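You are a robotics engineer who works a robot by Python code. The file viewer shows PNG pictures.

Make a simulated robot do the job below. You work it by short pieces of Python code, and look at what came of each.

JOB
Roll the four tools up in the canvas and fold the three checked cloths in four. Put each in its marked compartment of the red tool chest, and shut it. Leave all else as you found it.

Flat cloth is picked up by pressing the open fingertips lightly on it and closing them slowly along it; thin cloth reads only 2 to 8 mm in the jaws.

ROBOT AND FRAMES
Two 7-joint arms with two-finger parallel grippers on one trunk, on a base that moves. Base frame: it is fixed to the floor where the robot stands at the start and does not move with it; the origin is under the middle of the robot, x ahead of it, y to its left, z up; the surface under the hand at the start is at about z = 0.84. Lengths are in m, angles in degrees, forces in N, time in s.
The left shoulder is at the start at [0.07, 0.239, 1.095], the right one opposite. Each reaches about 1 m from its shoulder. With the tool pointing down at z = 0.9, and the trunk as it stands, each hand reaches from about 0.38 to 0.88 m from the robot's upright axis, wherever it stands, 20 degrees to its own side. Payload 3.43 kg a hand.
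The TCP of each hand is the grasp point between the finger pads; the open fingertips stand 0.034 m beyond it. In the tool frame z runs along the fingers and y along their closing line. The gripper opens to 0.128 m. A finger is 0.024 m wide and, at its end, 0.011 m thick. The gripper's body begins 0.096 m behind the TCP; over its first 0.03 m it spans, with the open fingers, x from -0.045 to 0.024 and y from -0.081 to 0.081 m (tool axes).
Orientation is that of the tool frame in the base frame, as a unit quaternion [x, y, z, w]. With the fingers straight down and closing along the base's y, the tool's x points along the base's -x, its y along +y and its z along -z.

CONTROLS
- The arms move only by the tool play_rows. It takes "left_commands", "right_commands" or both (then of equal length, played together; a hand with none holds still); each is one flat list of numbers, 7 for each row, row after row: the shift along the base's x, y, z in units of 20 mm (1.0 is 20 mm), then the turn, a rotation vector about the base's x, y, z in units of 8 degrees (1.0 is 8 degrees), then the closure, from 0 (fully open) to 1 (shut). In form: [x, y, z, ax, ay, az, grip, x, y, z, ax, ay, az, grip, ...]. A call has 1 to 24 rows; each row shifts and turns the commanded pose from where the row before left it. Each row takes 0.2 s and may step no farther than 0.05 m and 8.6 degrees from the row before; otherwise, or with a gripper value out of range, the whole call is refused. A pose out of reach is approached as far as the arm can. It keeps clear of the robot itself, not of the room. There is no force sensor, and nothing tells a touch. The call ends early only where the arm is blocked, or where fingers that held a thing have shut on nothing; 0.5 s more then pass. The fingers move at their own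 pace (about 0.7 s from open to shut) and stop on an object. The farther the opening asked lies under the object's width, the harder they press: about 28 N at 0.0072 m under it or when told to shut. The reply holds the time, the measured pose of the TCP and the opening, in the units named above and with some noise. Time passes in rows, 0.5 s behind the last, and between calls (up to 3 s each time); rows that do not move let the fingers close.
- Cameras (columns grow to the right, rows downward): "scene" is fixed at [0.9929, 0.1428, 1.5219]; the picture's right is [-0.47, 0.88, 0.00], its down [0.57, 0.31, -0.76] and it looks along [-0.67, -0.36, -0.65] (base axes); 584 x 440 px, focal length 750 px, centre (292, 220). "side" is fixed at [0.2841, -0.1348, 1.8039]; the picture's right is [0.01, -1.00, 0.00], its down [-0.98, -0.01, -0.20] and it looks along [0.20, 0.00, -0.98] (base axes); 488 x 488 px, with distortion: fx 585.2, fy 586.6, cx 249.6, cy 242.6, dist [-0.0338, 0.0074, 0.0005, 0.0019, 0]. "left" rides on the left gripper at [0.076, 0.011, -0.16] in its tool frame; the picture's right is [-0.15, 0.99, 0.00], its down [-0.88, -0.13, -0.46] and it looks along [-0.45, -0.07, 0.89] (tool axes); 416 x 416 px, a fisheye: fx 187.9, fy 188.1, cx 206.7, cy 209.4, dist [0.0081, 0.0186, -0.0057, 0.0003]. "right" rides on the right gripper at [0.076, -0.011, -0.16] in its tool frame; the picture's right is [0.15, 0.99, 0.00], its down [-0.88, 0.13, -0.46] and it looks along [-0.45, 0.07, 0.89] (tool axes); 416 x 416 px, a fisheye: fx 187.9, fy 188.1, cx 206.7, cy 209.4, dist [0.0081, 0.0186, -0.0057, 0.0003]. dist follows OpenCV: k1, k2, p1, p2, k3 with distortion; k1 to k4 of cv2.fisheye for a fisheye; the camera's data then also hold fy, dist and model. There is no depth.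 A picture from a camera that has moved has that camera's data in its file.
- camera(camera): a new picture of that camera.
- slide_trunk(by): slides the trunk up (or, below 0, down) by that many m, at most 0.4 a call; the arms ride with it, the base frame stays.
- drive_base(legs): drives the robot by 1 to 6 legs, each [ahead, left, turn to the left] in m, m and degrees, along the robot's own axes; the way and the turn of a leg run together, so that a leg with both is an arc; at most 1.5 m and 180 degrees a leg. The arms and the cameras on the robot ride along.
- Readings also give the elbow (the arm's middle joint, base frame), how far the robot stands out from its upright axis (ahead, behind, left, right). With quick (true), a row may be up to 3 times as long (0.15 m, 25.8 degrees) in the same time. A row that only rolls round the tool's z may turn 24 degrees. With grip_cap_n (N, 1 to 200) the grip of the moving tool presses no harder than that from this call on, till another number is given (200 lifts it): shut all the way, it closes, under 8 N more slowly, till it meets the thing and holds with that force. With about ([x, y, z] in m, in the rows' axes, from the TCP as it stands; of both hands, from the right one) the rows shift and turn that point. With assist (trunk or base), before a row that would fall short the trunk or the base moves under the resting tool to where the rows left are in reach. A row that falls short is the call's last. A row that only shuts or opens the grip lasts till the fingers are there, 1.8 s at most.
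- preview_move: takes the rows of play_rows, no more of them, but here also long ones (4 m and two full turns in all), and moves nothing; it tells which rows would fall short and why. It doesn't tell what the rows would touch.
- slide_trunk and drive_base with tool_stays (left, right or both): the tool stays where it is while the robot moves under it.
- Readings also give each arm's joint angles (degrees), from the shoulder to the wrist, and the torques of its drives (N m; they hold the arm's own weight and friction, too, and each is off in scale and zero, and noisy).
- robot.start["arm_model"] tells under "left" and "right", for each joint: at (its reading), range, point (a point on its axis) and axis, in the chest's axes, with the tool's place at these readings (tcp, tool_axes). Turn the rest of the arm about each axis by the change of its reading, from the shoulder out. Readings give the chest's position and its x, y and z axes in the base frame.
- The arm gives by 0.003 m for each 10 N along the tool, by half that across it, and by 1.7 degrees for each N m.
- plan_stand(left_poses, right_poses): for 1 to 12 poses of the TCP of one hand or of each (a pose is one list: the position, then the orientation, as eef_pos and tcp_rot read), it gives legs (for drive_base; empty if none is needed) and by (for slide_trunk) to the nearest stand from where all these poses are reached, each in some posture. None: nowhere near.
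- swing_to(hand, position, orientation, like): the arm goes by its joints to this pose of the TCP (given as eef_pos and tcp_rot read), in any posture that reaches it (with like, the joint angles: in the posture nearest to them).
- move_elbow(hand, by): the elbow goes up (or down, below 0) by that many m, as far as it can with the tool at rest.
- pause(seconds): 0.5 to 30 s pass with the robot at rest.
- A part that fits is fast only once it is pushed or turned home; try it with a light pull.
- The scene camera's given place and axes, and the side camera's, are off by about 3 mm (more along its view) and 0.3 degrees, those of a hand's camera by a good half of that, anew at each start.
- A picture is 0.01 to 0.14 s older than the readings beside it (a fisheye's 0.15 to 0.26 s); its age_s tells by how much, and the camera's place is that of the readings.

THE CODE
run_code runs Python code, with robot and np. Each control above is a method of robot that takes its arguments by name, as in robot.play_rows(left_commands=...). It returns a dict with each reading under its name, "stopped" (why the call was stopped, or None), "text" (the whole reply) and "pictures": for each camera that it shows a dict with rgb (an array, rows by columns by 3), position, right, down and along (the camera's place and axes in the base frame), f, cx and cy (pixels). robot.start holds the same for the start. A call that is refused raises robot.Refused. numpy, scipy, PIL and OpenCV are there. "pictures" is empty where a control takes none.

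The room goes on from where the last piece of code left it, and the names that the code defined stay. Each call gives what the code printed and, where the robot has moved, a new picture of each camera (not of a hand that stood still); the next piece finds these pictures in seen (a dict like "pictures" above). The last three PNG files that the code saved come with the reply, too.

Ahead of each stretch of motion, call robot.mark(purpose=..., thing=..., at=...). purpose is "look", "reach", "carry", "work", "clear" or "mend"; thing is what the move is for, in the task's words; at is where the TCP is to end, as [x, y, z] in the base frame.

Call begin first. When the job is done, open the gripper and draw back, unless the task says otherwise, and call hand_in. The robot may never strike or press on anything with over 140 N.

Request:
begin()

```text
The code runs in /workdir/runs/start0.
time_s: 0.0
left_eef_pos: [0.6483, 0.1131, 1.092]
left_tcp_rot: [-0.001, 1.0, 0.001, -0.001]
left_opening: 0.1281
left_joint angles: [115.7, 22.8, -95.8, 79.5, -67.6, 98.5, -122.7]
left_joint torques: [28.55, 0.16, 9.31, -2.45, -0.01, -0.08, -0.03]
left_elbow: [0.439, 0.376, 1.269]
right_eef_pos: [0.4913, -0.3496, 1.1499]
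right_tcp_rot: [0.0, 1.0, 0.001, -0.001]
right_opening: 0.1281
right_joint angles: [147.3, 53.1, -121.6, 105.4, -55.3, 98.2, -134.5]
right_joint torques: [15.73, -11.84, 7.88, -4.11, 0.21, 0.19, 0.02]
right_elbow: [0.236, -0.565, 1.321]
trunk travel left (down, up): [-0.575, 0.365]
robot x, y, heading: [0.0014, 0.0021, 0.0]
stands out: [0.7, 0.3, 0.45, 0.65]
chest position: [0.0043, -0.0011, 1.0949]
chest axes: [[1.0, 0.0, -0.0039], [0.0, 1.0, 0.001], [0.0039, -0.001, 1.0]]
at 0 s; pictures: scene, right, left, side
```

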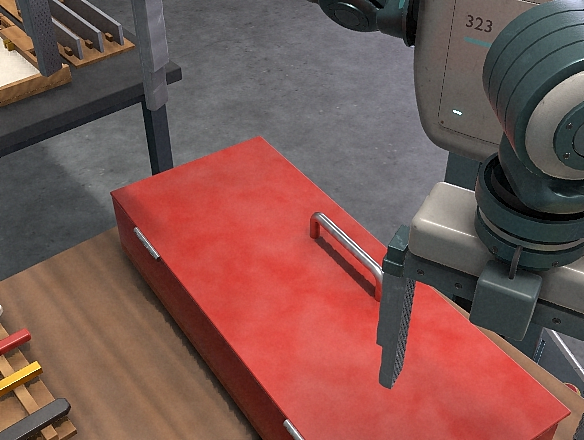

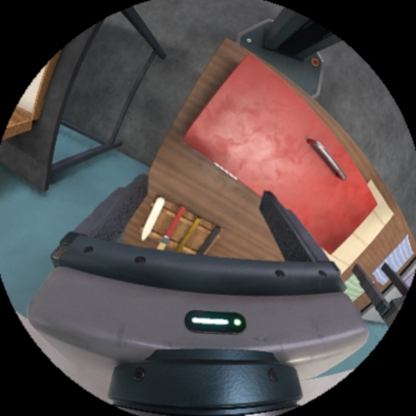

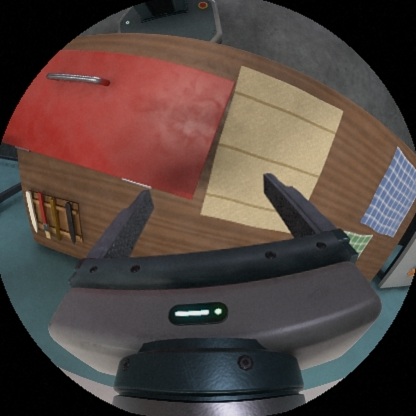

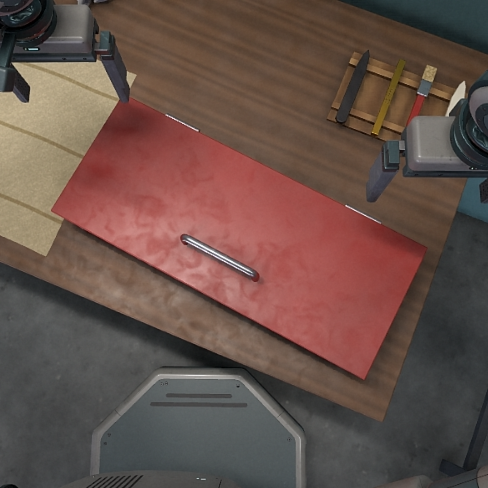

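```python
import numpy as np, cv2, json
from PIL import Image
s=robot.start
for k,v in s.items():
    if k=='pictures':
        for c,p in v.items():
            print(c,{kk:(vv if kk!='rgb' else vv.shape) for kk,vv in p.items()})
    else: print(k,':',v)
for c in ['left','right','side']:
    im=s['pictures'][c]['rgb']
    Image.fromarray(im).resize((im.shape[1]*3,im.shape[0]*3),Image.LANCZOS).save(f'{c}_big.png')
print([m for m in dir(robot) if not m.startswith('_')])
```

```text
stopped : None
text : time_s: 0.0
left_eef_pos: [0.6483, 0.1131, 1.092]
left_tcp_rot: [-0.001, 1.0, 0.001, -0.001]
left_opening: 0.1281
left_joint angles: [115.7, 22.8, -95.8, 79.5, -67.6, 98.5, -122.7]
left_joint torques: [28.55, 0.16, 9.31, -2.45, -0.01, -0.08, -0.03]
left_elbow: [0.439, 0.376, 1.269]
right_eef_pos: [0.4913, -0.3496, 1.1499]
right_tcp_rot: [0.0, 1.0, 0.001, -0.001]
right_opening: 0.1281
right_joint angles: [147.3, 53.1, -121.6, 105.4, -55.3, 98.2, -134.5]
right_joint torques: [15.73, -11.84, 7.88, -4.11, 0.21, 0.19, 0.02]
right_elbow: [0.236, -0.565, 1.321]
trunk travel left (down, up): [-0.575, 0.365]
robot x, y, heading: [0.0014, 0.0021, 0.0]
stands out: [0.7, 0.3, 0.45, 0.65]
chest position: [0.0043, -0.0011, 1.0949]
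chest axes: [[1.0, 0.0, -0.0039], [0.0, 1.0, 0.001], [0.0039, -0.001, 1.0]]
time_s : 0.0
left_eef_pos : [0.6483, 0.1131, 1.092]
left_tcp_rot : [-0.001, 1.0, 0.001, -0.001]
left_opening : 0.1281
left_joint angles : [115.7, 22.8, -95.8, 79.5, -67.6, 98.5, -122.7]
left_joint torques : [28.55, 0.16, 9.31, -2.45, -0.01, -0.08, -0.03]
left_elbow : [0.439, 0.376, 1.269]
right_eef_pos : [0.4913, -0.3496, 1.1499]
right_tcp_rot : [0.0, 1.0, 0.001, -0.001]
right_opening : 0.1281
right_joint angles : [147.3, 53.1, -121.6, 105.4, -55.3, 98.2, -134.5]
right_joint torques : [15.73, -11.84, 7.88, -4.11, 0.21, 0.19, 0.02]
right_elbow : [0.236, -0.565, 1.321]
trunk travel left (down, up) : [-0.575, 0.365]
robot x, y, heading : [0.0014, 0.0021, 0.0]
stands out : [0.7, 0.3, 0.45, 0.65]
chest position : [0.0043, -0.0011, 1.0949]
chest axes : [[1.0, 0.0, -0.0039], [0.0, 1.0, 0.001], [0.0039, -0.001, 1.0]]
scene {'position': array([0.9929, 0.1428, 1.5219]), 'right': array([-0.4725,  0.8813,  0.    ]), 'down': array([ 0.57  ,  0.3056, -0.7627]), 'along': array([-0.6722, -0.3604, -0.6468]), 'f': 750.2, 'cx': 292.0, 'cy': 220.0, 'age_s': 0.108, 'rgb': (440, 584, 3)}
right {'position': array([ 0.4155, -0.3613,  1.3093]), 'right': array([-1.463e-01,  9.892e-01,  4.000e-04]), 'down': array([0.8812, 0.1301, 0.4546]), 'along': array([ 0.4496,  0.0668, -0.8907]), 'f': 187.9, 'cx': 206.7, 'cy': 209.4, 'fy': 188.1, 'dist': array([ 0.0081,  0.0186, -0.0057,  0.0003]), 'model': 'fisheye', 'age_s': 0.204, 'rgb': (416, 416, 3)}
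left {'position': array([0.5722, 0.1233, 1.2529]), 'right': array([0.1438, 0.9896, 0.001 ]), 'down': array([ 0.8815, -0.1285,  0.4542]), 'along': array([ 0.4496, -0.0644, -0.8909]), 'f': 187.9, 'cx': 206.7, 'cy': 209.4, 'fy': 188.1, 'dist': array([ 0.0081,  0.0186, -0.0057,  0.0003]), 'model': 'fisheye', 'age_s': 0.226, 'rgb': (416, 416, 3)}
side {'position': array([ 0.2841, -0.1348,  1.8039]), 'right': array([ 0.012 , -0.9999,  0.    ]), 'down': array([-0.9787, -0.0117, -0.2047]), 'along': array([ 0.2047,  0.0025, -0.9788]), 'f': 585.2, 'cx': 249.6, 'cy': 242.6, 'fy': 586.6, 'dist': array([-0.0338,  0.0074,  0.0005,  0.0019,  0.    ]), 'model': 'radial', 'age_s': 0.062, 'rgb': (488, 488, 3)}
arm_model : {'left': {'at': [115.69, 22.83, -95.83, 79.52, -67.61, 98.46, -122.74], 'range': [[-66.0, 170.0], [-23.0, 147.0], [-147.0, 147.0], [2.0, 144.0], [-164.0, 164.0], [-115.0, 115.0], [-172.0, 172.0]], 'point': [[0.0657, 0.1643, 0.0005], [0.0657, 0.2405, 0.0004], [0.1722, 0.2904, 0.0521], [0.4336, 0.377, 0.1753], [0.5156, 0.3054, 0.2039], [0.6383, 0.1152, 0.2383], [0.6386, 0.1152, 0.1833]], 'axis': [[0.0, -1.0, 0.001], [-0.437, 0.0009, 0.8995], [-0.829, -0.3884, -0.4024], [0.3993, 0.0927, -0.9121], [-0.5358, 0.8309, -0.1501], [0.84, 0.5426, 0.0052], [-0.006, -0.0002, 1.0]], 'slides': [False, False, False, False, False, False, False], 'tcp': [0.6397, 0.1152, 0.0023], 'tool_axes': [[-1.0, -0.0021, -0.006], [-0.0021, 1.0, 0.0002], [0.006, 0.0002, -1.0]]}, 'right': {'at': [147.27, 53.09, -121.59, 105.39, -55.33, 98.23, -134.5], 'range': [[-66.0, 170.0], [-23.0, 147.0], [-147.0, 147.0], [2.0, 144.0], [-164.0, 164.0], [-115.0, 115.0], [-172.0, 172.0]], 'point': [[0.0657, -0.1622, 0.0008], [0.0657, -0.2384, 0.0009], [0.1072, -0.3411, 0.066], [0.2303, -0.564, 0.2277], [0.3221, -0.5087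, 0.262], [0.4808, -0.3472, 0.2958], [0.4811, -0.3473, 0.2408]], 'axis': [[0.0, -1.0, 0.001], [0.8433, -0.0005, -0.5374], [0.3227, -0.7991, 0.5072], [-0.4933, 0.3154, 0.8107], [0.6932, 0.7056, 0.1473], [-0.7128, 0.7013, -0.0049], [0.0064, -0.0005, -1.0]], 'slides': [False, False, False, False, False, False, False], 'tcp': [0.4823, -0.3473, 0.0598], 'tool_axes': [[-1.0, 0.0005, -0.0064], [0.0005, 1.0, -0.0005], [0.0064, -0.0005, -1.0]]}}
['Refused', 'start']
at 0 s; pictures: left_big.png, right_big.png, side_big.png
```

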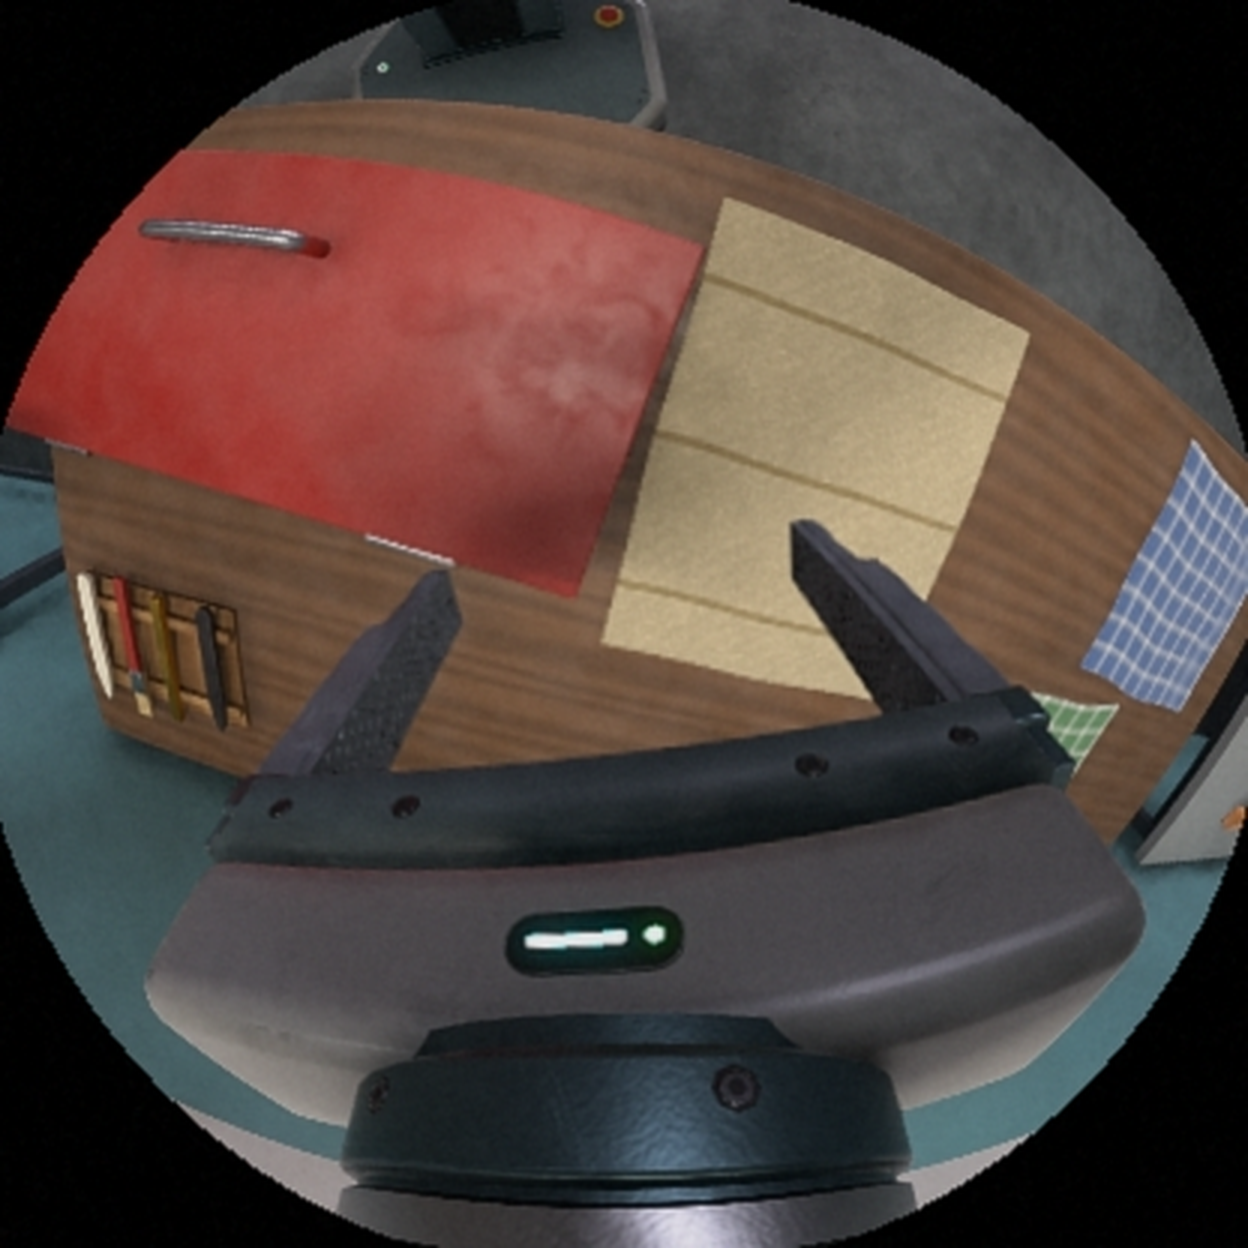

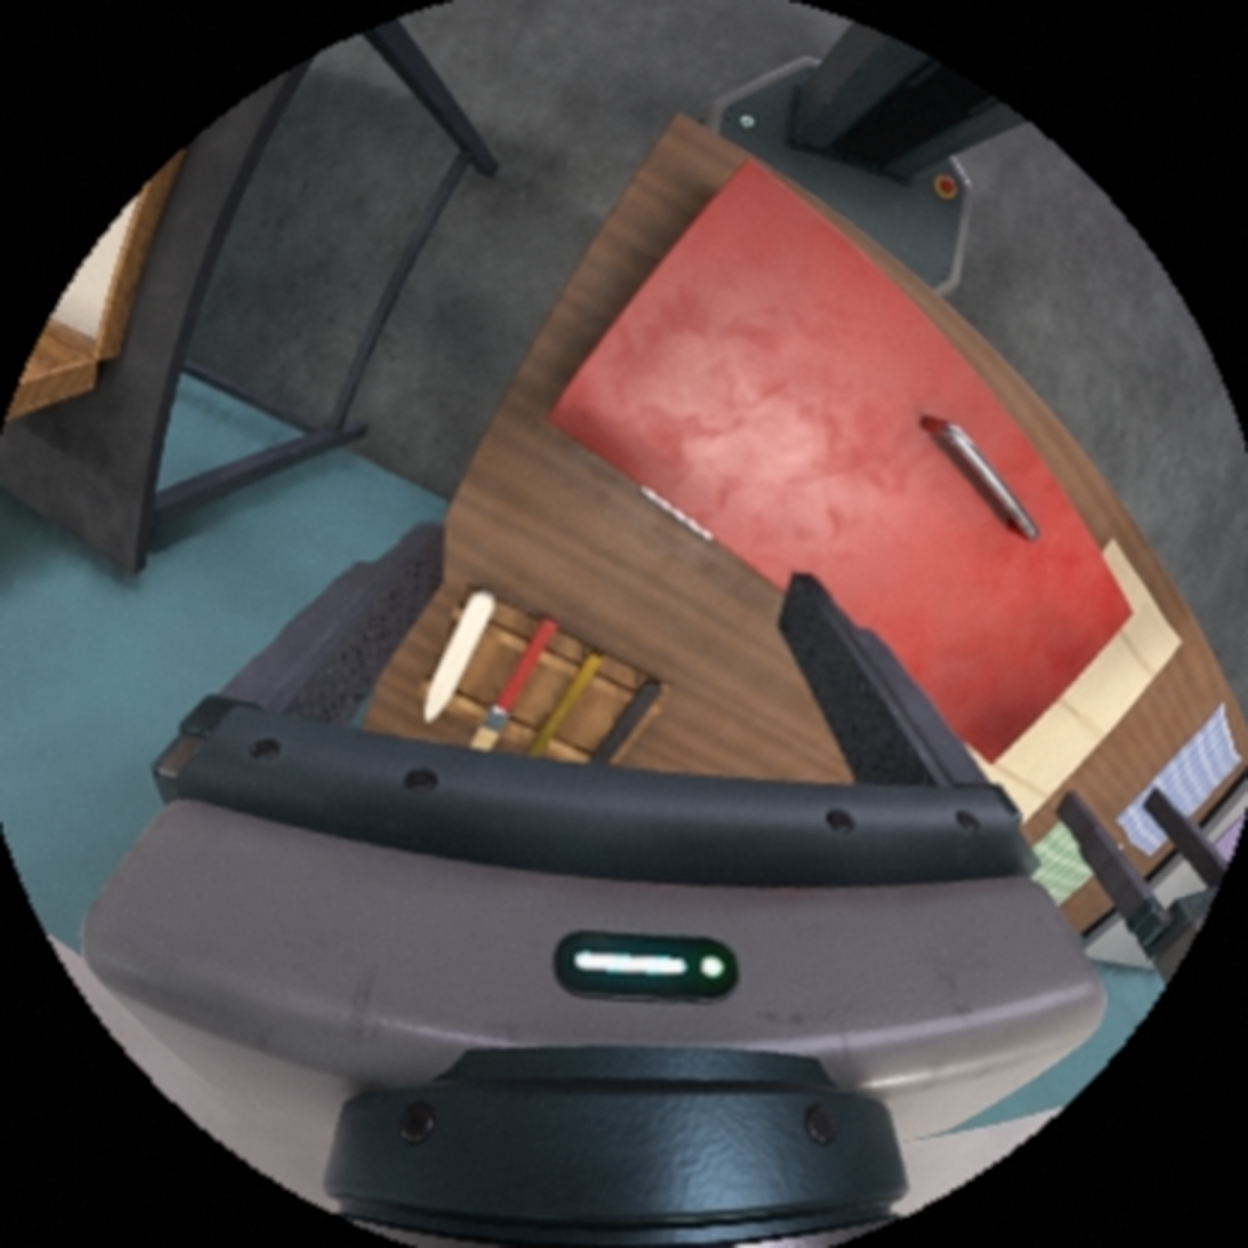

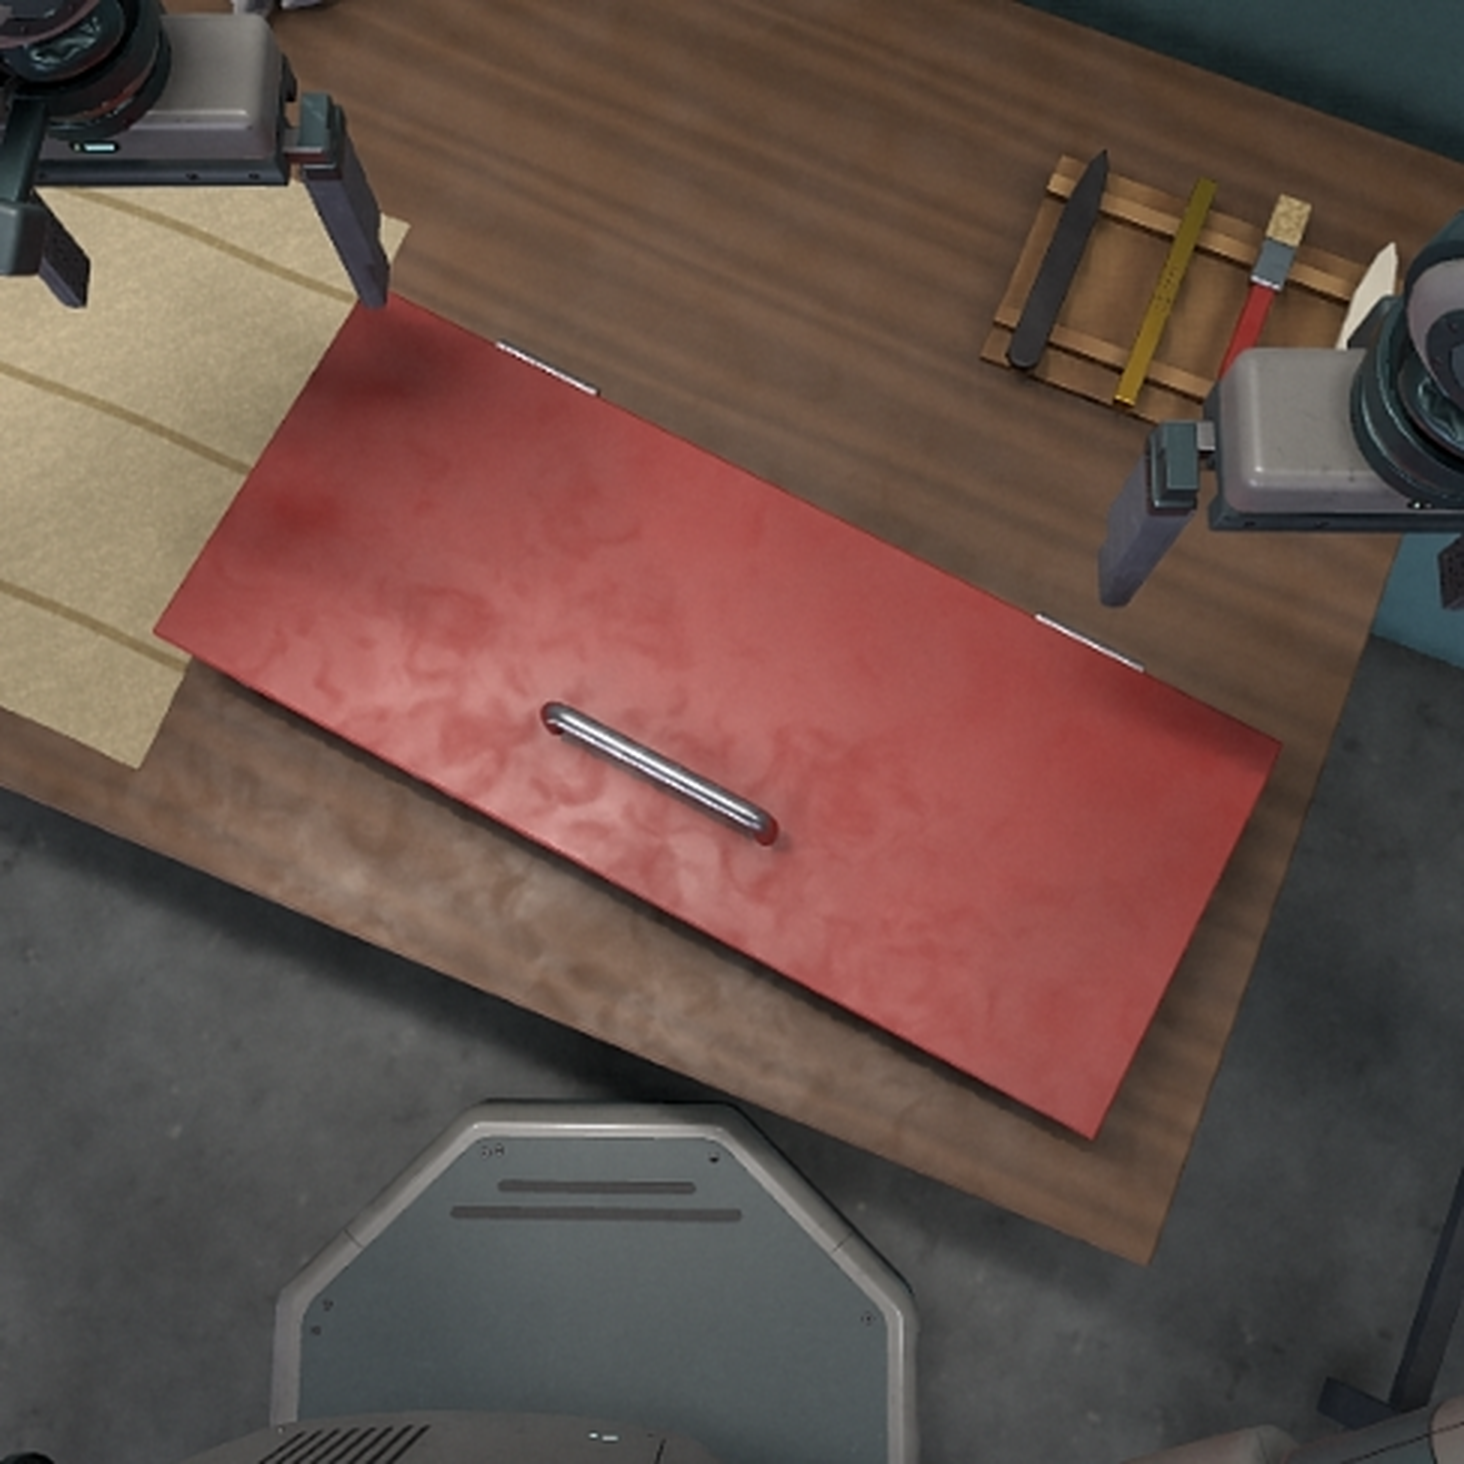

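```python
lib = r'''
import numpy as np, cv2
from PIL import Image, ImageDraw
from scipy.spatial.transform import Rotation as Rot
def camK(p):
    return np.array([[p['f'],0,p['cx']],[0,p.get('fy',p['f']),p['cy']],[0,0,1.]])
def camR(p):
    R=np.array([p['right'],p['down'],p['along']],float)
    U,_,Vt=np.linalg.svd(R); return U@Vt
def proj(p,X):
    X=np.asarray(X,float); sh=X.shape[:-1]; X=X.reshape(-1,3)
    c=(X-np.asarray(p['position']))@camR(p).T
    fx=p['f']; fy=p.get('fy',fx); m=p.get('model',None)
    if m=='fisheye':
        r=np.hypot(c[:,0],c[:,1])+1e-12; th=np.arctan2(r,c[:,2]); k=p['dist']
        td=th*(1+k[0]*th**2+k[1]*th**4+k[2]*th**6+k[3]*th**8)
        u=fx*td*c[:,0]/r+p['cx']; v=fy*td*c[:,1]/r+p['cy']
        bad=th>1.4
    else:
        z=np.where(c[:,2]>1e-6,c[:,2],1e-6)
        x=c[:,0]/z; y=c[:,1]/z
        bad=(c[:,2]<=1e-6)|(x*x+y*y>1.5)
        if m=='radial':
            k1,k2,p1,p2,k3=p['dist']; r2=x*x+y*y; d=1+k1*r2+k2*r2**2+k3*r2**3
            x,y=x*d+2*p1*x*y+p2*(r2+2*x*x), y*d+p1*(r2+2*y*y)+2*p2*x*y
        u=fx*x+p['cx']; v=fy*y+p['cy']
    u=np.where(bad,-999,u); v=np.where(bad,-999,v)
    return np.stack([u,v],-1).reshape(sh+(2,))
def ray(p,uv):
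    uv=np.asarray(uv,float); fx=p['f']; fy=p.get('fy',fx); m=p.get('model',None)
    x=(uv[0]-p['cx'])/fx; y=(uv[1]-p['cy'])/fy
    if m=='fisheye':
        td=np.hypot(x,y)+1e-12; th=td; k=p['dist']
        for i in range(30):
            th=td/(1+k[0]*th**2+k[1]*th**4+k[2]*th**6+k[3]*th**8)
        d=np.array([np.sin(th)*x/td,np.sin(th)*y/td,np.cos(th)])
    else:
        if m=='radial':
            q=cv2.undistortPoints(uv.reshape(1,1,2),camK(p),np.array(p['dist'],float)).ravel(); x,y=q
        d=np.array([x,y,1.]); d/=np.linalg.norm(d)
    return np.asarray(p['position'],float), camR(p).T@d
def onz(p,uv,z):
    o,d=ray(p,uv); return o+d*(z-o[2])/d[2]
def tri(obs):
    A=np.zeros((3,3)); b=np.zeros(3); rs=[]
    for p,uv in obs:
        o,d=ray(p,uv); M=np.eye(3)-np.outer(d,d); A+=M; b+=M@o; rs.append((o,M))
    X=np.linalg.solve(A,b)
    return X,[round(float(np.linalg.norm(M@(X-o))),4) for o,M in rs]
def big(p,name,k=3,box=None):
    im=p['rgb'] if isinstance(p,dict) else p
    if box is not None: im=im[box[1]:box[3],box[0]:box[2]]
    Image.fromarray(im).resize((int(im.shape[1]*k),int(im.shape[0]*k)),Image.BICUBIC).save(name)
'''
open('lib.py','w').write(lib); exec(lib)
P0=robot.start['pictures']
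sd,sc,L,R=P0['side'],P0['scene'],P0['left'],P0['right']
def d3(u,v): return ((u+.5)/3-.5,(v+.5)/3-.5)
print('lid corner near right', tri([(sd,d3(1095,1139)),(sc,(260.5,136)),(R,d3(750,157))]))
print('lid corner far right', tri([(sd,d3(1281,744)),(sc,(111,192)),(R,d3(548,418))]))
print('lid corner near left', tri([(sd,d3(153,631)),(sc,(571,413)),(L,d3(703,245)),(R,d3(1132,610))]))
print('lid corner far left', tri([(L,d3(577,597)),(R,d3(993,764))]))
print('table corner near right', tri([(sd,d3(1149,1266)),(R,d3(680,114))]))
print('canvas near right', tri([(sd,d3(137,769)),(L,d3(724,197))]))
print('canvas far right', tri([(sd,d3(410,224)),(L,d3(601,643))]))
print('canvas near left', tri([(R,d3(1181,640)),(L,d3(1030,335))]))
print('handle r', tri([(sd,d3(768,825)),(sc,(318,216))]))
```

```text
lid corner near right (array([ 0.26502374, -0.30003474,  0.94795242]), [0.0014, 0.0039, 0.0039])
lid corner far right (array([ 0.45710819, -0.39891385,  0.94927577]), [0.0024, 0.0009, 0.0027])
lid corner near left (array([0.51046251, 0.17449081, 0.93550167]), [0.0028, 0.0041, 0.0024, 0.0042])
lid corner far left (array([0.70712929, 0.07636975, 0.93162857]), [0.0009, 0.0009])
table corner near right (array([ 0.1986614 , -0.34633741,  0.84449397]), [0.0007, 0.0007])
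canvas near right (array([0.4587066 , 0.21208858, 0.83919077]), [0.0003, 0.0003])
canvas far right (array([0.790841  , 0.07513126, 0.8411189 ]), [0.0004, 0.0004])
canvas near left (array([0.55934583, 0.47498725, 0.82787073]), [0.0019, 0.0019])
handle r (array([ 0.40925491, -0.13964038,  0.97881467]), [0.0025, 0.0025])
at 0 s; pictures: none, as the robot has not moved
```

```python
a=onz(sd,d3(1149,1266),0.84); b=onz(sd,d3(0,790),0.84); c=onz(sd,d3(1400,540),0.84)
print(a,b,c,np.degrees(np.arctan2(*(b-a)[[1,0]]))-90,np.degrees(np.arctan2(*(c-a)[[1,0]])))
print(onz(sd,d3(1015,0),0.84),onz(sd,d3(1463,162),0.84))
lib2=r'''
TA=np.radians(-22.0)
ET=np.array([np.cos(TA),np.sin(TA),0]); EL=np.array([-np.sin(TA),np.cos(TA),0]); EZ=np.array([0,0,1.])
RT=np.stack([ET,EL,EZ],1)
def W(a,b=None,z=None):
    v=np.array(a,float) if b is None else np.array([a,b,z],float)
    return v@RT.T
def T(X): return np.asarray(X,float)@RT
def topmap(p,a0,a1,b0,b1,z,res=0.001,grid=0.05,name=None,marks=None):
    # bench frame: up = +a (away from robot), left = +b
    na=int(round((a1-a0)/res)); nb=int(round((b1-b0)/res))
    A=a1-(np.arange(na)+.5)*res; B=b1-(np.arange(nb)+.5)*res
    AA,BB=np.meshgrid(A,B,indexing='ij')
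    X=np.stack([AA,BB,np.full_like(AA,z)],-1)@RT.T
    uv=proj(p,X).astype(np.float32)
    im=cv2.remap(p['rgb'],uv[...,0],uv[...,1],cv2.INTER_CUBIC)
    im=np.ascontiguousarray(im); ov=im.copy()
    if grid:
        for a in np.arange(np.ceil(a0/grid-1e-6)*grid,a1,grid):
            y=int(round((a1-a)/res-.5)); cv2.line(ov,(0,y),(nb,y),(255,255,255),1)
        for b in np.arange(np.ceil(b0/grid-1e-6)*grid,b1,grid):
            x=int(round((b1-b)/res-.5)); cv2.line(ov,(x,0),(x,na),(255,255,255),1)
        im=cv2.addWeighted(im,0.75,ov,0.25,0)
        for a in np.arange(np.ceil(a0/grid-1e-6)*grid,a1,grid):
            y=int(round((a1-a)/res-.5)); cv2.putText(im,f'{a:.2f}',(2,y-2),cv2.FONT_HERSHEY_SIMPLEX,0.4,(255,255,0),1,cv2.LINE_AA)
        for b in np.arange(np.ceil(b0/grid-1e-6)*grid,b1,grid):
            x=int(round((b1-b)/res-.5)); cv2.putText(im,f'{b:.2f}',(x+2,12),cv2.FONT_HERSHEY_SIMPLEX,0.4,(0,255,255),1,cv2.LINE_AA)
    if marks is not None:
        for m in marks:
            cv2.drawMarker(im,(int(round((b1-m[1])/res-.5)),int(round((a1-m[0])/res-.5))),(255,0,255),cv2.MARKER_CROSS,12,1)
    if name: Image.fromarray(im).save(name)
    return im
'''
open('lib.py','a').write(lib2); exec(lib2)
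topmap(L,0.2,1.1,-0.35,1.35,0.84,0.0012,0.1,'mL.png');
topmap(R,0.2,1.1,-0.35,1.35,0.84,0.0012,0.1,'mR.png');
topmap(sd,0.2,1.1,-0.35,0.65,0.84,0.0008,0.1,'mS.png');
```

```text
[ 0.19863218 -0.34675538  0.84      ] [0.44573067 0.28829544 0.84      ] [ 0.60105043 -0.50517536  0.84      ] -21.26102834522058 -21.48806969461012
[ 0.94700154 -0.29041699  0.84      ] [ 0.84121117 -0.55997706  0.84      ]
at 0 s; pictures: mL.png, mR.png, mS.png
```

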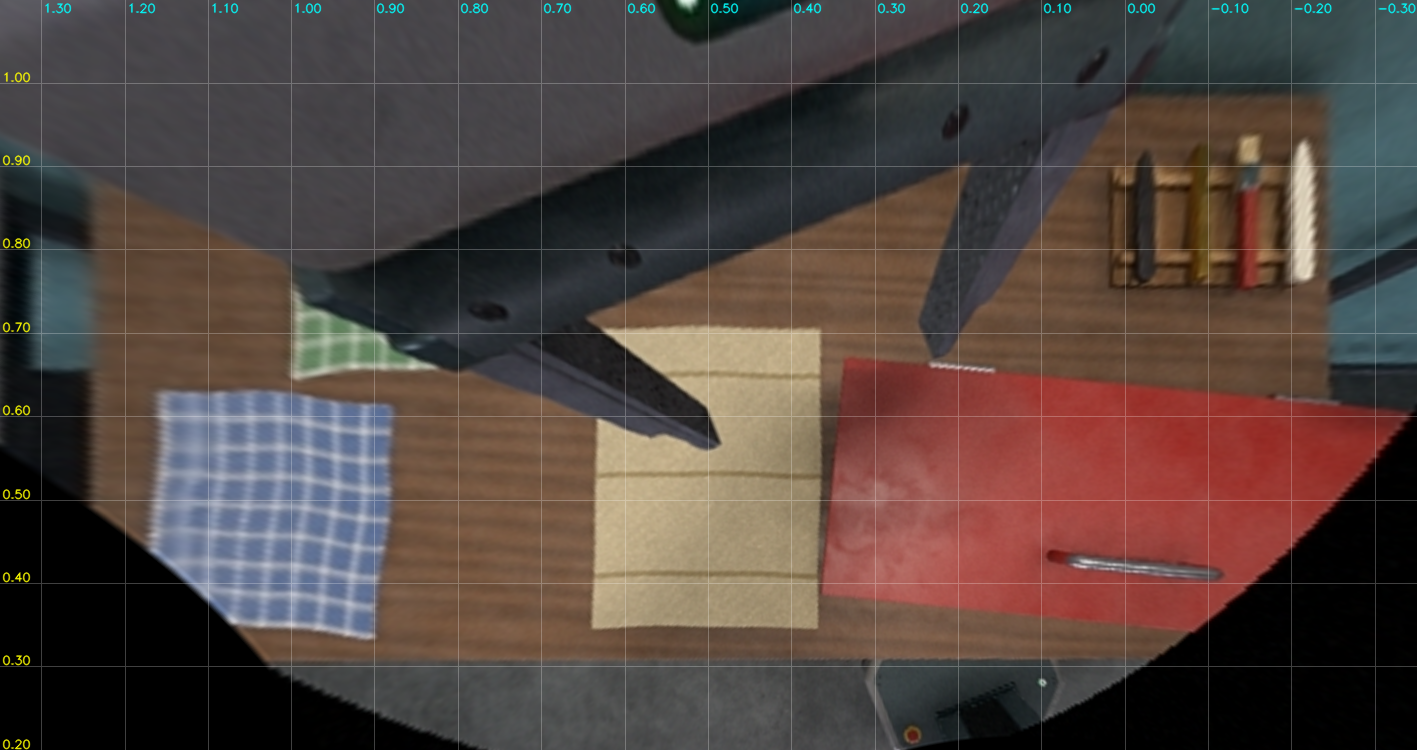

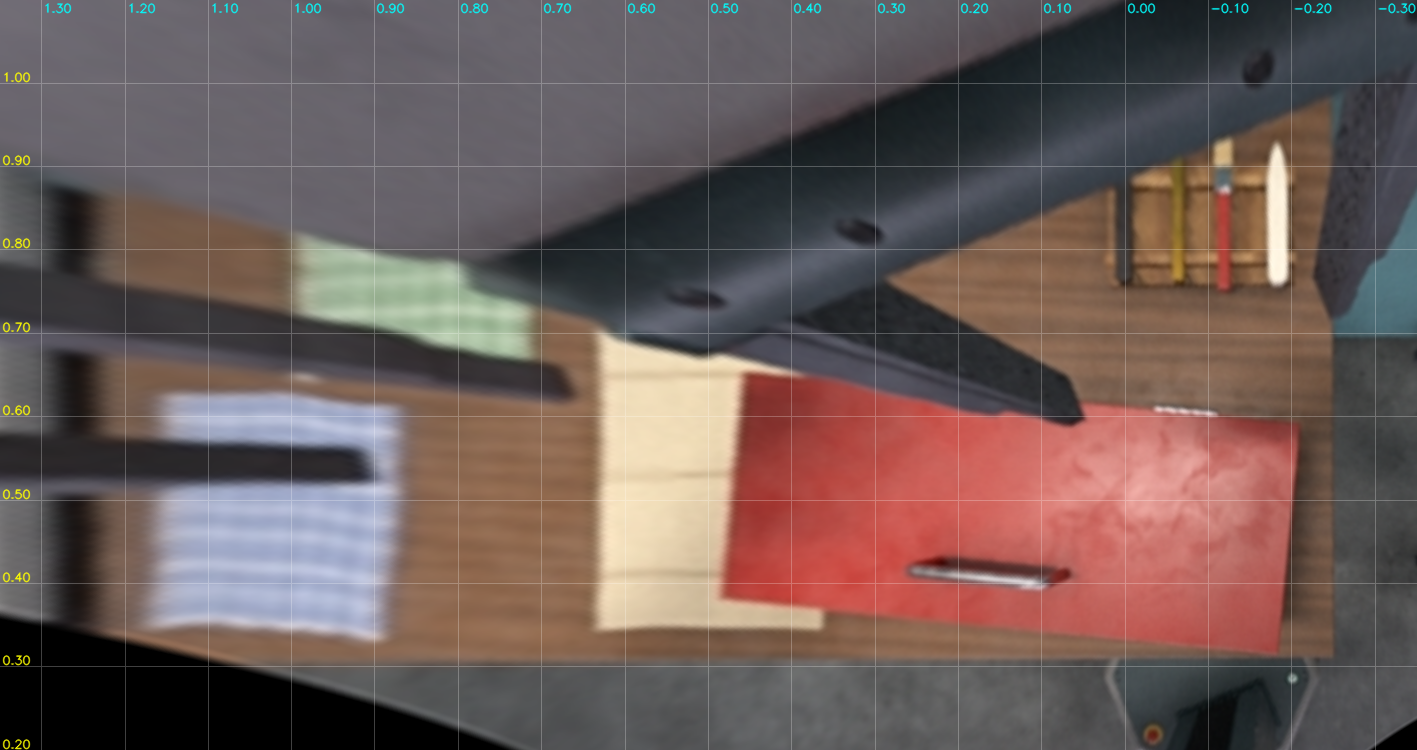

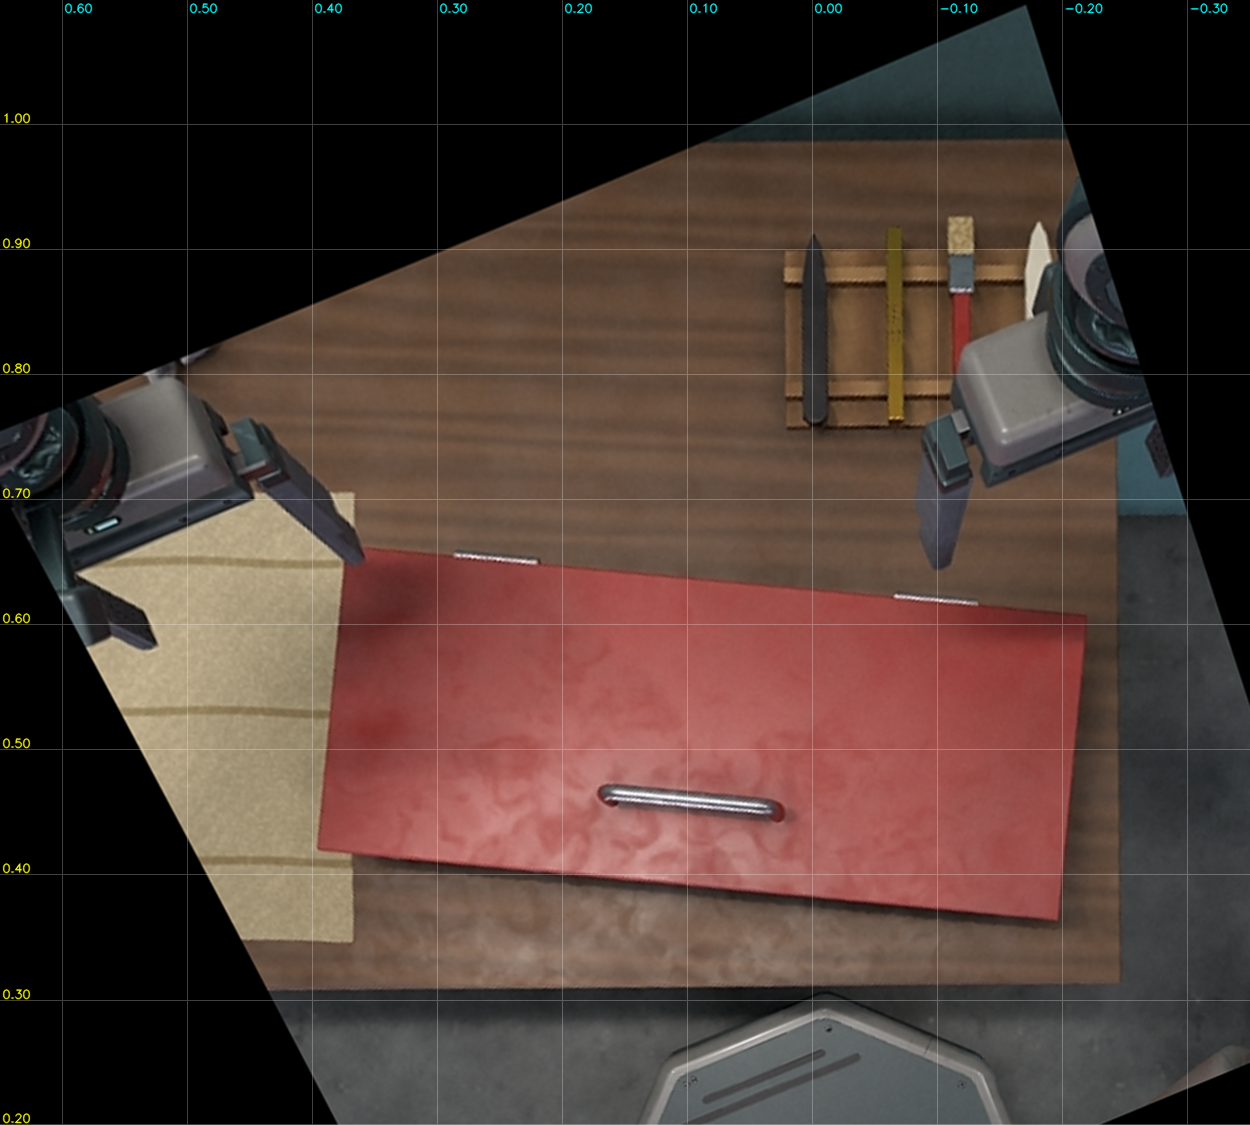

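```python
big(sd,'a.png',8,(320,35,488,150)); big(sc,'b.png',6,(0,280,140,440)); big(R,'c.png',9,(320,200,416,340))
```

```text
at 0 s; pictures: a.png, b.png, c.png
```

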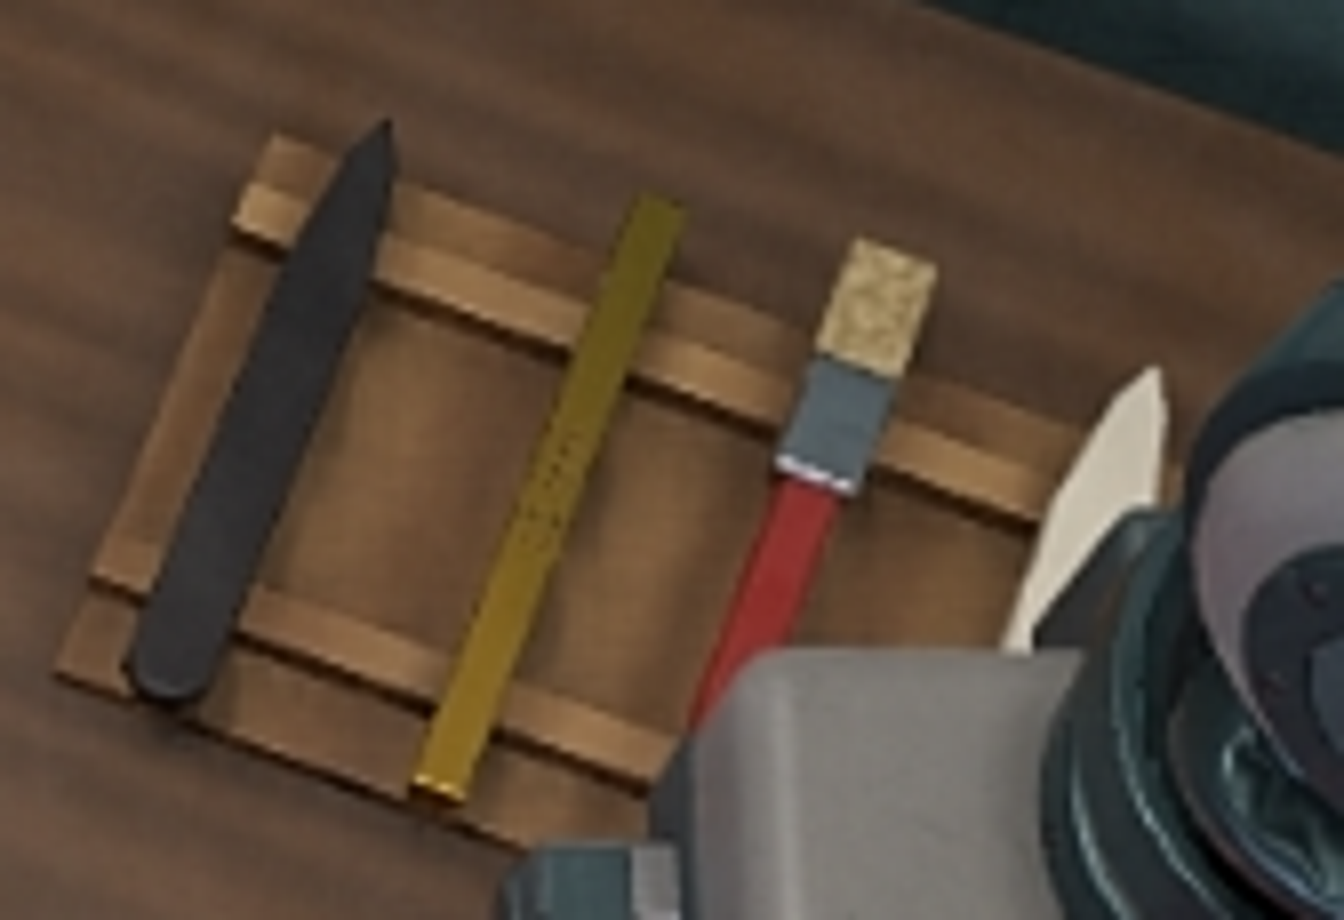

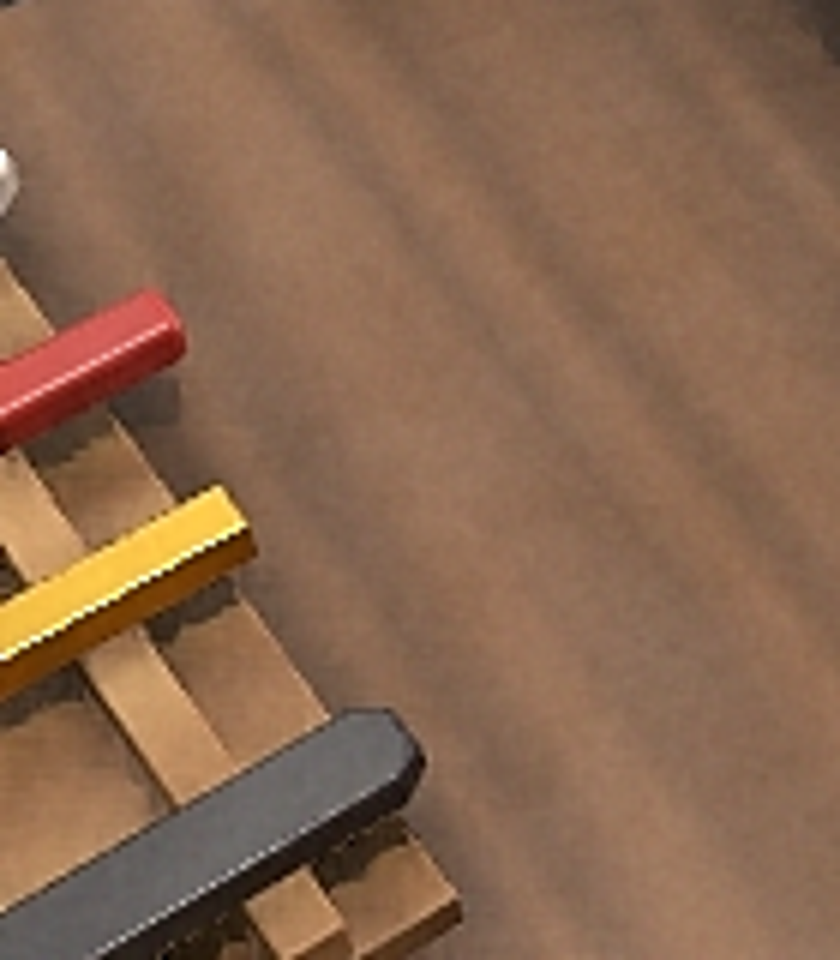

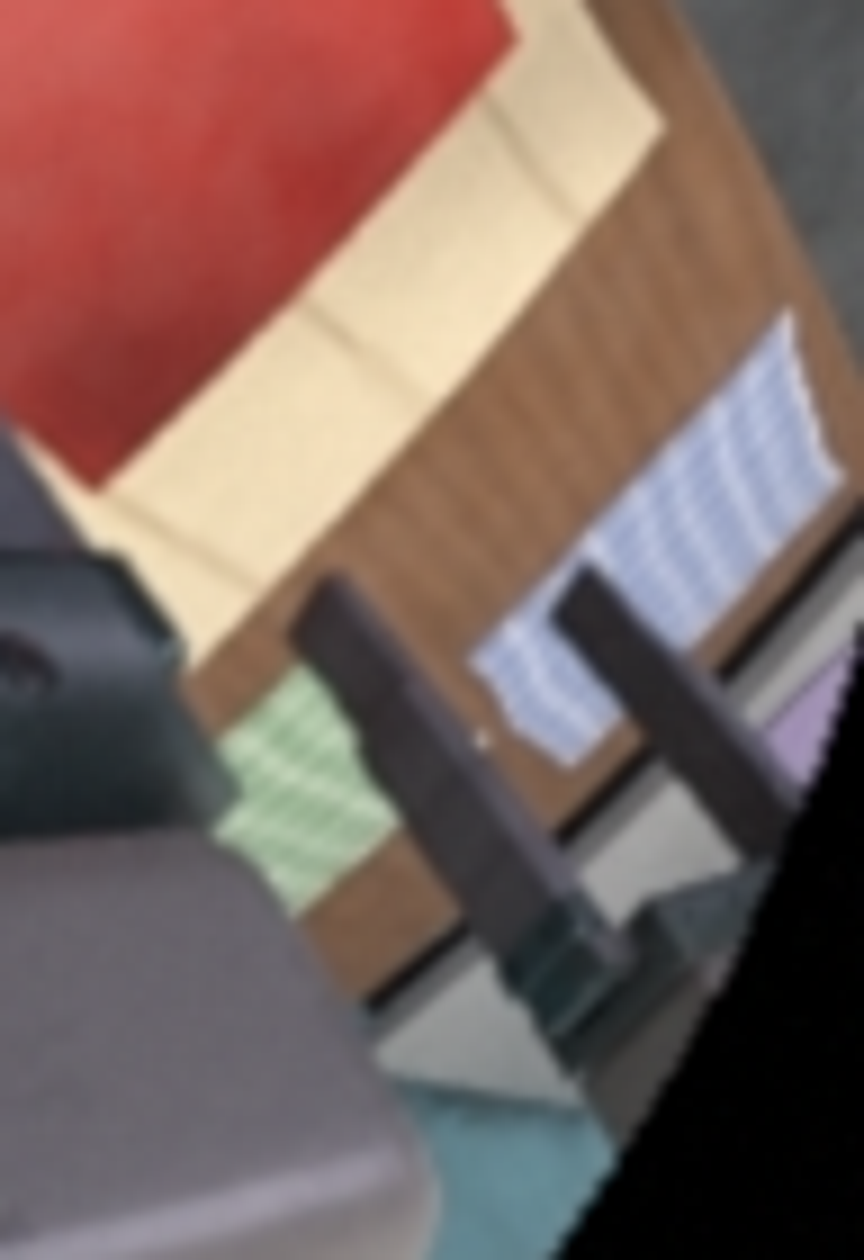

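```python
def cr(u,v,k,x0,y0): return ((u+.5)/k-.5+x0,(v+.5)/k-.5+y0)
sa=lambda u,v: cr(u,v,8,320,35); sb=lambda u,v: cr(u,v,6,0,280)
for nm,obs in [('rack base corner',[(sd,sa(57,670)),(sc,sb(460,897))]),
 ('rail top near-left corner',[(sd,sa(92,576)),(sc,sb(343,918))]),
 ('yellow top near-left',[(sd,sa(413,785)),(sc,sb(250,523))]),
 ('yellow top near-right',[(sd,sa(463,799)),(sc,sb(221,485))]),
 ('black end',[(sd,sa(165,697)),(sc,sb(402,730))]),
 ('red end',[(R,d3(550,621)),(sc,sb(168,305))]),
 ]:
    X,e=tri(obs); print(nm,T(X).round(4),e)
lib3=r'''
AM=robot.start['arm_model']
def fk(h,q,full=False):
    m=AM[h]; dq=np.radians(np.asarray(q,float)-m['at'])
    Rm=np.eye(3); t=np.zeros(3); pts=[]; axs=[]
    for i in range(7):
        ax=np.array(m['axis'][i]); ax=ax/np.linalg.norm(ax); p=np.array(m['point'][i])
        pts.append(Rm@p+t); axs.append(Rm@ax)
        Ri=Rot.from_rotvec(ax*dq[i]).as_matrix(); ti=p-Ri@p
        t=Rm@ti+t; Rm=Rm@Ri
    X=Rm@np.array(m['tcp'])+t; Rt=Rm@np.array(m['tool_axes']).T
    if full: return X,Rt,np.array(pts),np.array(axs)
    return X,Rt
def ik(h,X,Rt,q0,it=150,margin=4,wn=0.0):
    m=AM[h]; rg=np.array(m['range']); q=np.array(q0,float)
    for i in range(it):
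        x,r,pts,axs=fk(h,q,True)
        e=np.r_[X-x,0.3*Rot.from_matrix(Rt@r.T).as_rotvec()]
        J=np.r_[np.cross(axs,x-pts).T,0.3*axs.T]
        if np.linalg.norm(e)<2e-4 and (wn==0 or i>40): break
        free=np.ones(7,bool)
        for k in range(3):
            Jf=J*free
            Jp=Jf.T@np.linalg.inv(Jf@Jf.T+1e-4*np.eye(6))
            d=Jp@e
            if wn:
                mid=rg.mean(1); half=(rg[:,1]-rg[:,0])/2; g=-((q-mid)/half)**5*wn*free
                d=d+(np.eye(7)-Jp@Jf)@g
            d=np.degrees(d); d*=min(1,10/max(1e-9,np.abs(d).max()))
            hit=((q+d<rg[:,0]+margin)&(d<0)|(q+d>rg[:,1]-margin)&(d>0))&free
            if not hit.any(): break
            free&=~hit
        q=np.clip(q+d,rg[:,0]+margin,rg[:,1]-margin)
    x,r=fk(h,q); err=np.linalg.norm(np.r_[X-x,0.3*Rot.from_matrix(Rt@r.T).as_rotvec()])
    return q,err
R0=np.diag([-1.,1,-1])
def ori(yaw=0,tilt=0,side=0):
    # bench frame. yaw about z first; then tilt about bench b (+ = fingers point away from the robot), side about bench a (+ = fingers point to the left)
    return RT@Rot.from_euler('x',side,degrees=True).as_matrix()@Rot.from_euler('y',-tilt,degrees=True).as_matrix()@Rot.from_euler('z',yaw,degrees=True).as_matrix()@R0
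def ikw(h,Xb,Rw,stand,q0,zc=1.095,wn=0.3):
    # stand=(a,b,heading rel. bench)
    Rc=RT@Rot.from_euler('z',stand[2],degrees=True).as_matrix(); c=W(stand[0],stand[1],zc)
    q,e=ik(h,Rc.T@(W(Xb)-c),Rc.T@Rw,q0,wn=wn)
    el=T(Rc@fk(h,q,True)[2][3]+c)
    return q,e,el
'''
open('lib.py','a').write(lib3); exec(lib3)
np.set_printoptions(suppress=True,precision=4,linewidth=160)
qr=AM['right']['at']; ql=AM['left']['at']
for stand in [(0,0,22),(0.03,0.15,0),(0.05,0.25,0),(0.05,0.3,0),(0.05,0.2,10)]:
    print(stand)
    for X,yaw in [((0.83,0,0.89),0),((0.83,-0.18,0.89),0),((0.65,0.5,0.88),90),((0.65,0.5,0.88),-90),((0.40,0.5,0.88),90)]:
        q,e,el=ikw('right',X,ori(yaw),stand,qr); print('  ',X,yaw,q.round(0),round(e,4),el.round(2))
```

```text
rack base corner [0.7497 0.0188 0.8605] [0.0007, 0.0007]
rail top near-left corner [0.7682 0.0188 0.8717] [0.0014, 0.0014]
yellow top near-left [ 0.7453 -0.0604  0.8811] [0.001, 0.001]
yellow top near-right [ 0.7458 -0.071   0.8821] [0.0008, 0.0008]
black end [ 0.7447 -0.0051  0.878 ] [0.0007, 0.0007]
red end [ 0.7345 -0.1239  0.8767] [0.0006, 0.0006]
(0, 0, 22)
   (0.83, 0, 0.89) 0 [  96.   30.  -98.   56.  -83.   89. -133.] 0.0001 [ 0.58 -0.23  1.13]
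   (0.83, -0.18, 0.89) 0 [  96.   49.  -97.   65.  -85.   90. -142.] 0.0001 [ 0.55 -0.36  1.13]
   (0.65, 0.5, 0.88) 90 [  94.   -9.  -95.   55.  -99.   76. -162.] 0.164 [0.5  0.05 1.12]
   (0.65, 0.5, 0.88) -90 [ 93. -18. -98.  29. -82.  79. -20.] 0.0807 [0.46 0.11 1.11]
   (0.4, 0.5, 0.88) 90 [  91.  -16.  -90.   65.  -89.   85. -164.] 0.06 [0.47 0.1  1.11]
(0.03, 0.15, 0)
   (0.83, 0, 0.89) 0 [  94.   11.  -96.   41.  -83.   90. -150.] 0.0002 [ 0.52 -0.14  1.12]
   (0.83, -0.18, 0.89) 0 [  94.   25.  -95.   41.  -85.   90. -164.] 0.0002 [ 0.5  -0.24  1.12]
   (0.65, 0.5, 0.88) 90 [ 100.  -16. -103.   69.  -87.   70. -164.] 0.1621 [0.49 0.06 1.16]
   (0.65, 0.5, 0.88) -90 [ 94. -17. -96.  52. -83.  78. -10.] 0.1252 [0.49 0.07 1.12]
   (0.4, 0.5, 0.88) 90 [  90.  -19.  -86.   82.  -92.   89. -154.] 0.1274 [0.49 0.08 1.1 ]
(0.05, 0.25, 0)
   (0.83, 0, 0.89) 0 [  95.   24.  -97.   53.  -83.   89. -151.] 0.0001 [ 0.52 -0.13  1.13]
   (0.83, -0.18, 0.89) 0 [  90.   38.  -85.   51.  -94.   93. -163.] 0.0239 [ 0.48 -0.22  1.1 ]
   (0.65, 0.5, 0.88) 90 [  98.   -5.  -98.   76.  -92.   80. -162.] 0.1745 [0.54 0.08 1.15]
   (0.65, 0.5, 0.88) -90 [ 88. -17. -83.  56. -95.  93. -16.] 0.0216 [0.52 0.17 1.09]
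   (0.4, 0.5, 0.88) 90 [  99.  -19.  -94.   96.  -82.   82. -156.] 0.0001 [0.51 0.18 1.16]
(0.05, 0.3, 0)
   (0.83, 0, 0.89) 0 [  95.   28.  -96.   52.  -84.   89. -156.] 0.0001 [ 0.51 -0.11  1.13]
   (0.83, -0.18, 0.89) 0 [  90.   40.  -85.   49.  -95.   92. -167.] 0.0311 [ 0.47 -0.19  1.1 ]
   (0.65, 0.5, 0.88) 90 [ 101.   -1. -102.   79.  -85.   78. -168.] 0.153 [0.54 0.1  1.17]
   (0.65, 0.5, 0.88) -90 [ 97. -13. -99.  62. -79.  84. -17.] 0.0001 [0.52 0.19 1.14]
   (0.4, 0.5, 0.88) 90 [ 100.  -13.  -95.  105.  -82.   81. -153.] 0.0001 [0.52 0.19 1.16]
(0.05, 0.2, 10)
   (0.83, 0, 0.89) 0 [  96.   37.  -98.   67.  -84.   88. -140.] 0.0001 [ 0.55 -0.19  1.13]
   (0.83, -0.18, 0.89) 0 [  95.   50.  -96.   61.  -86.   90. -159.] 0.0001 [ 0.5  -0.27  1.12]
   (0.65, 0.5, 0.88) 90 [  97.   -2.  -98.   73.  -88.   81. -165.] 0.1357 [0.57 0.09 1.15]
   (0.65, 0.5, 0.88) -90 [ 96. -15. -98.  51. -79.  86. -15.] 0.0001 [0.53 0.18 1.13]
   (0.4, 0.5, 0.88) 90 [  99.  -15.  -95.   93.  -82.   82. -153.] 0.0001 [0.53 0.19 1.16]
at 0 s; pictures: none, as the robot has not moved
```

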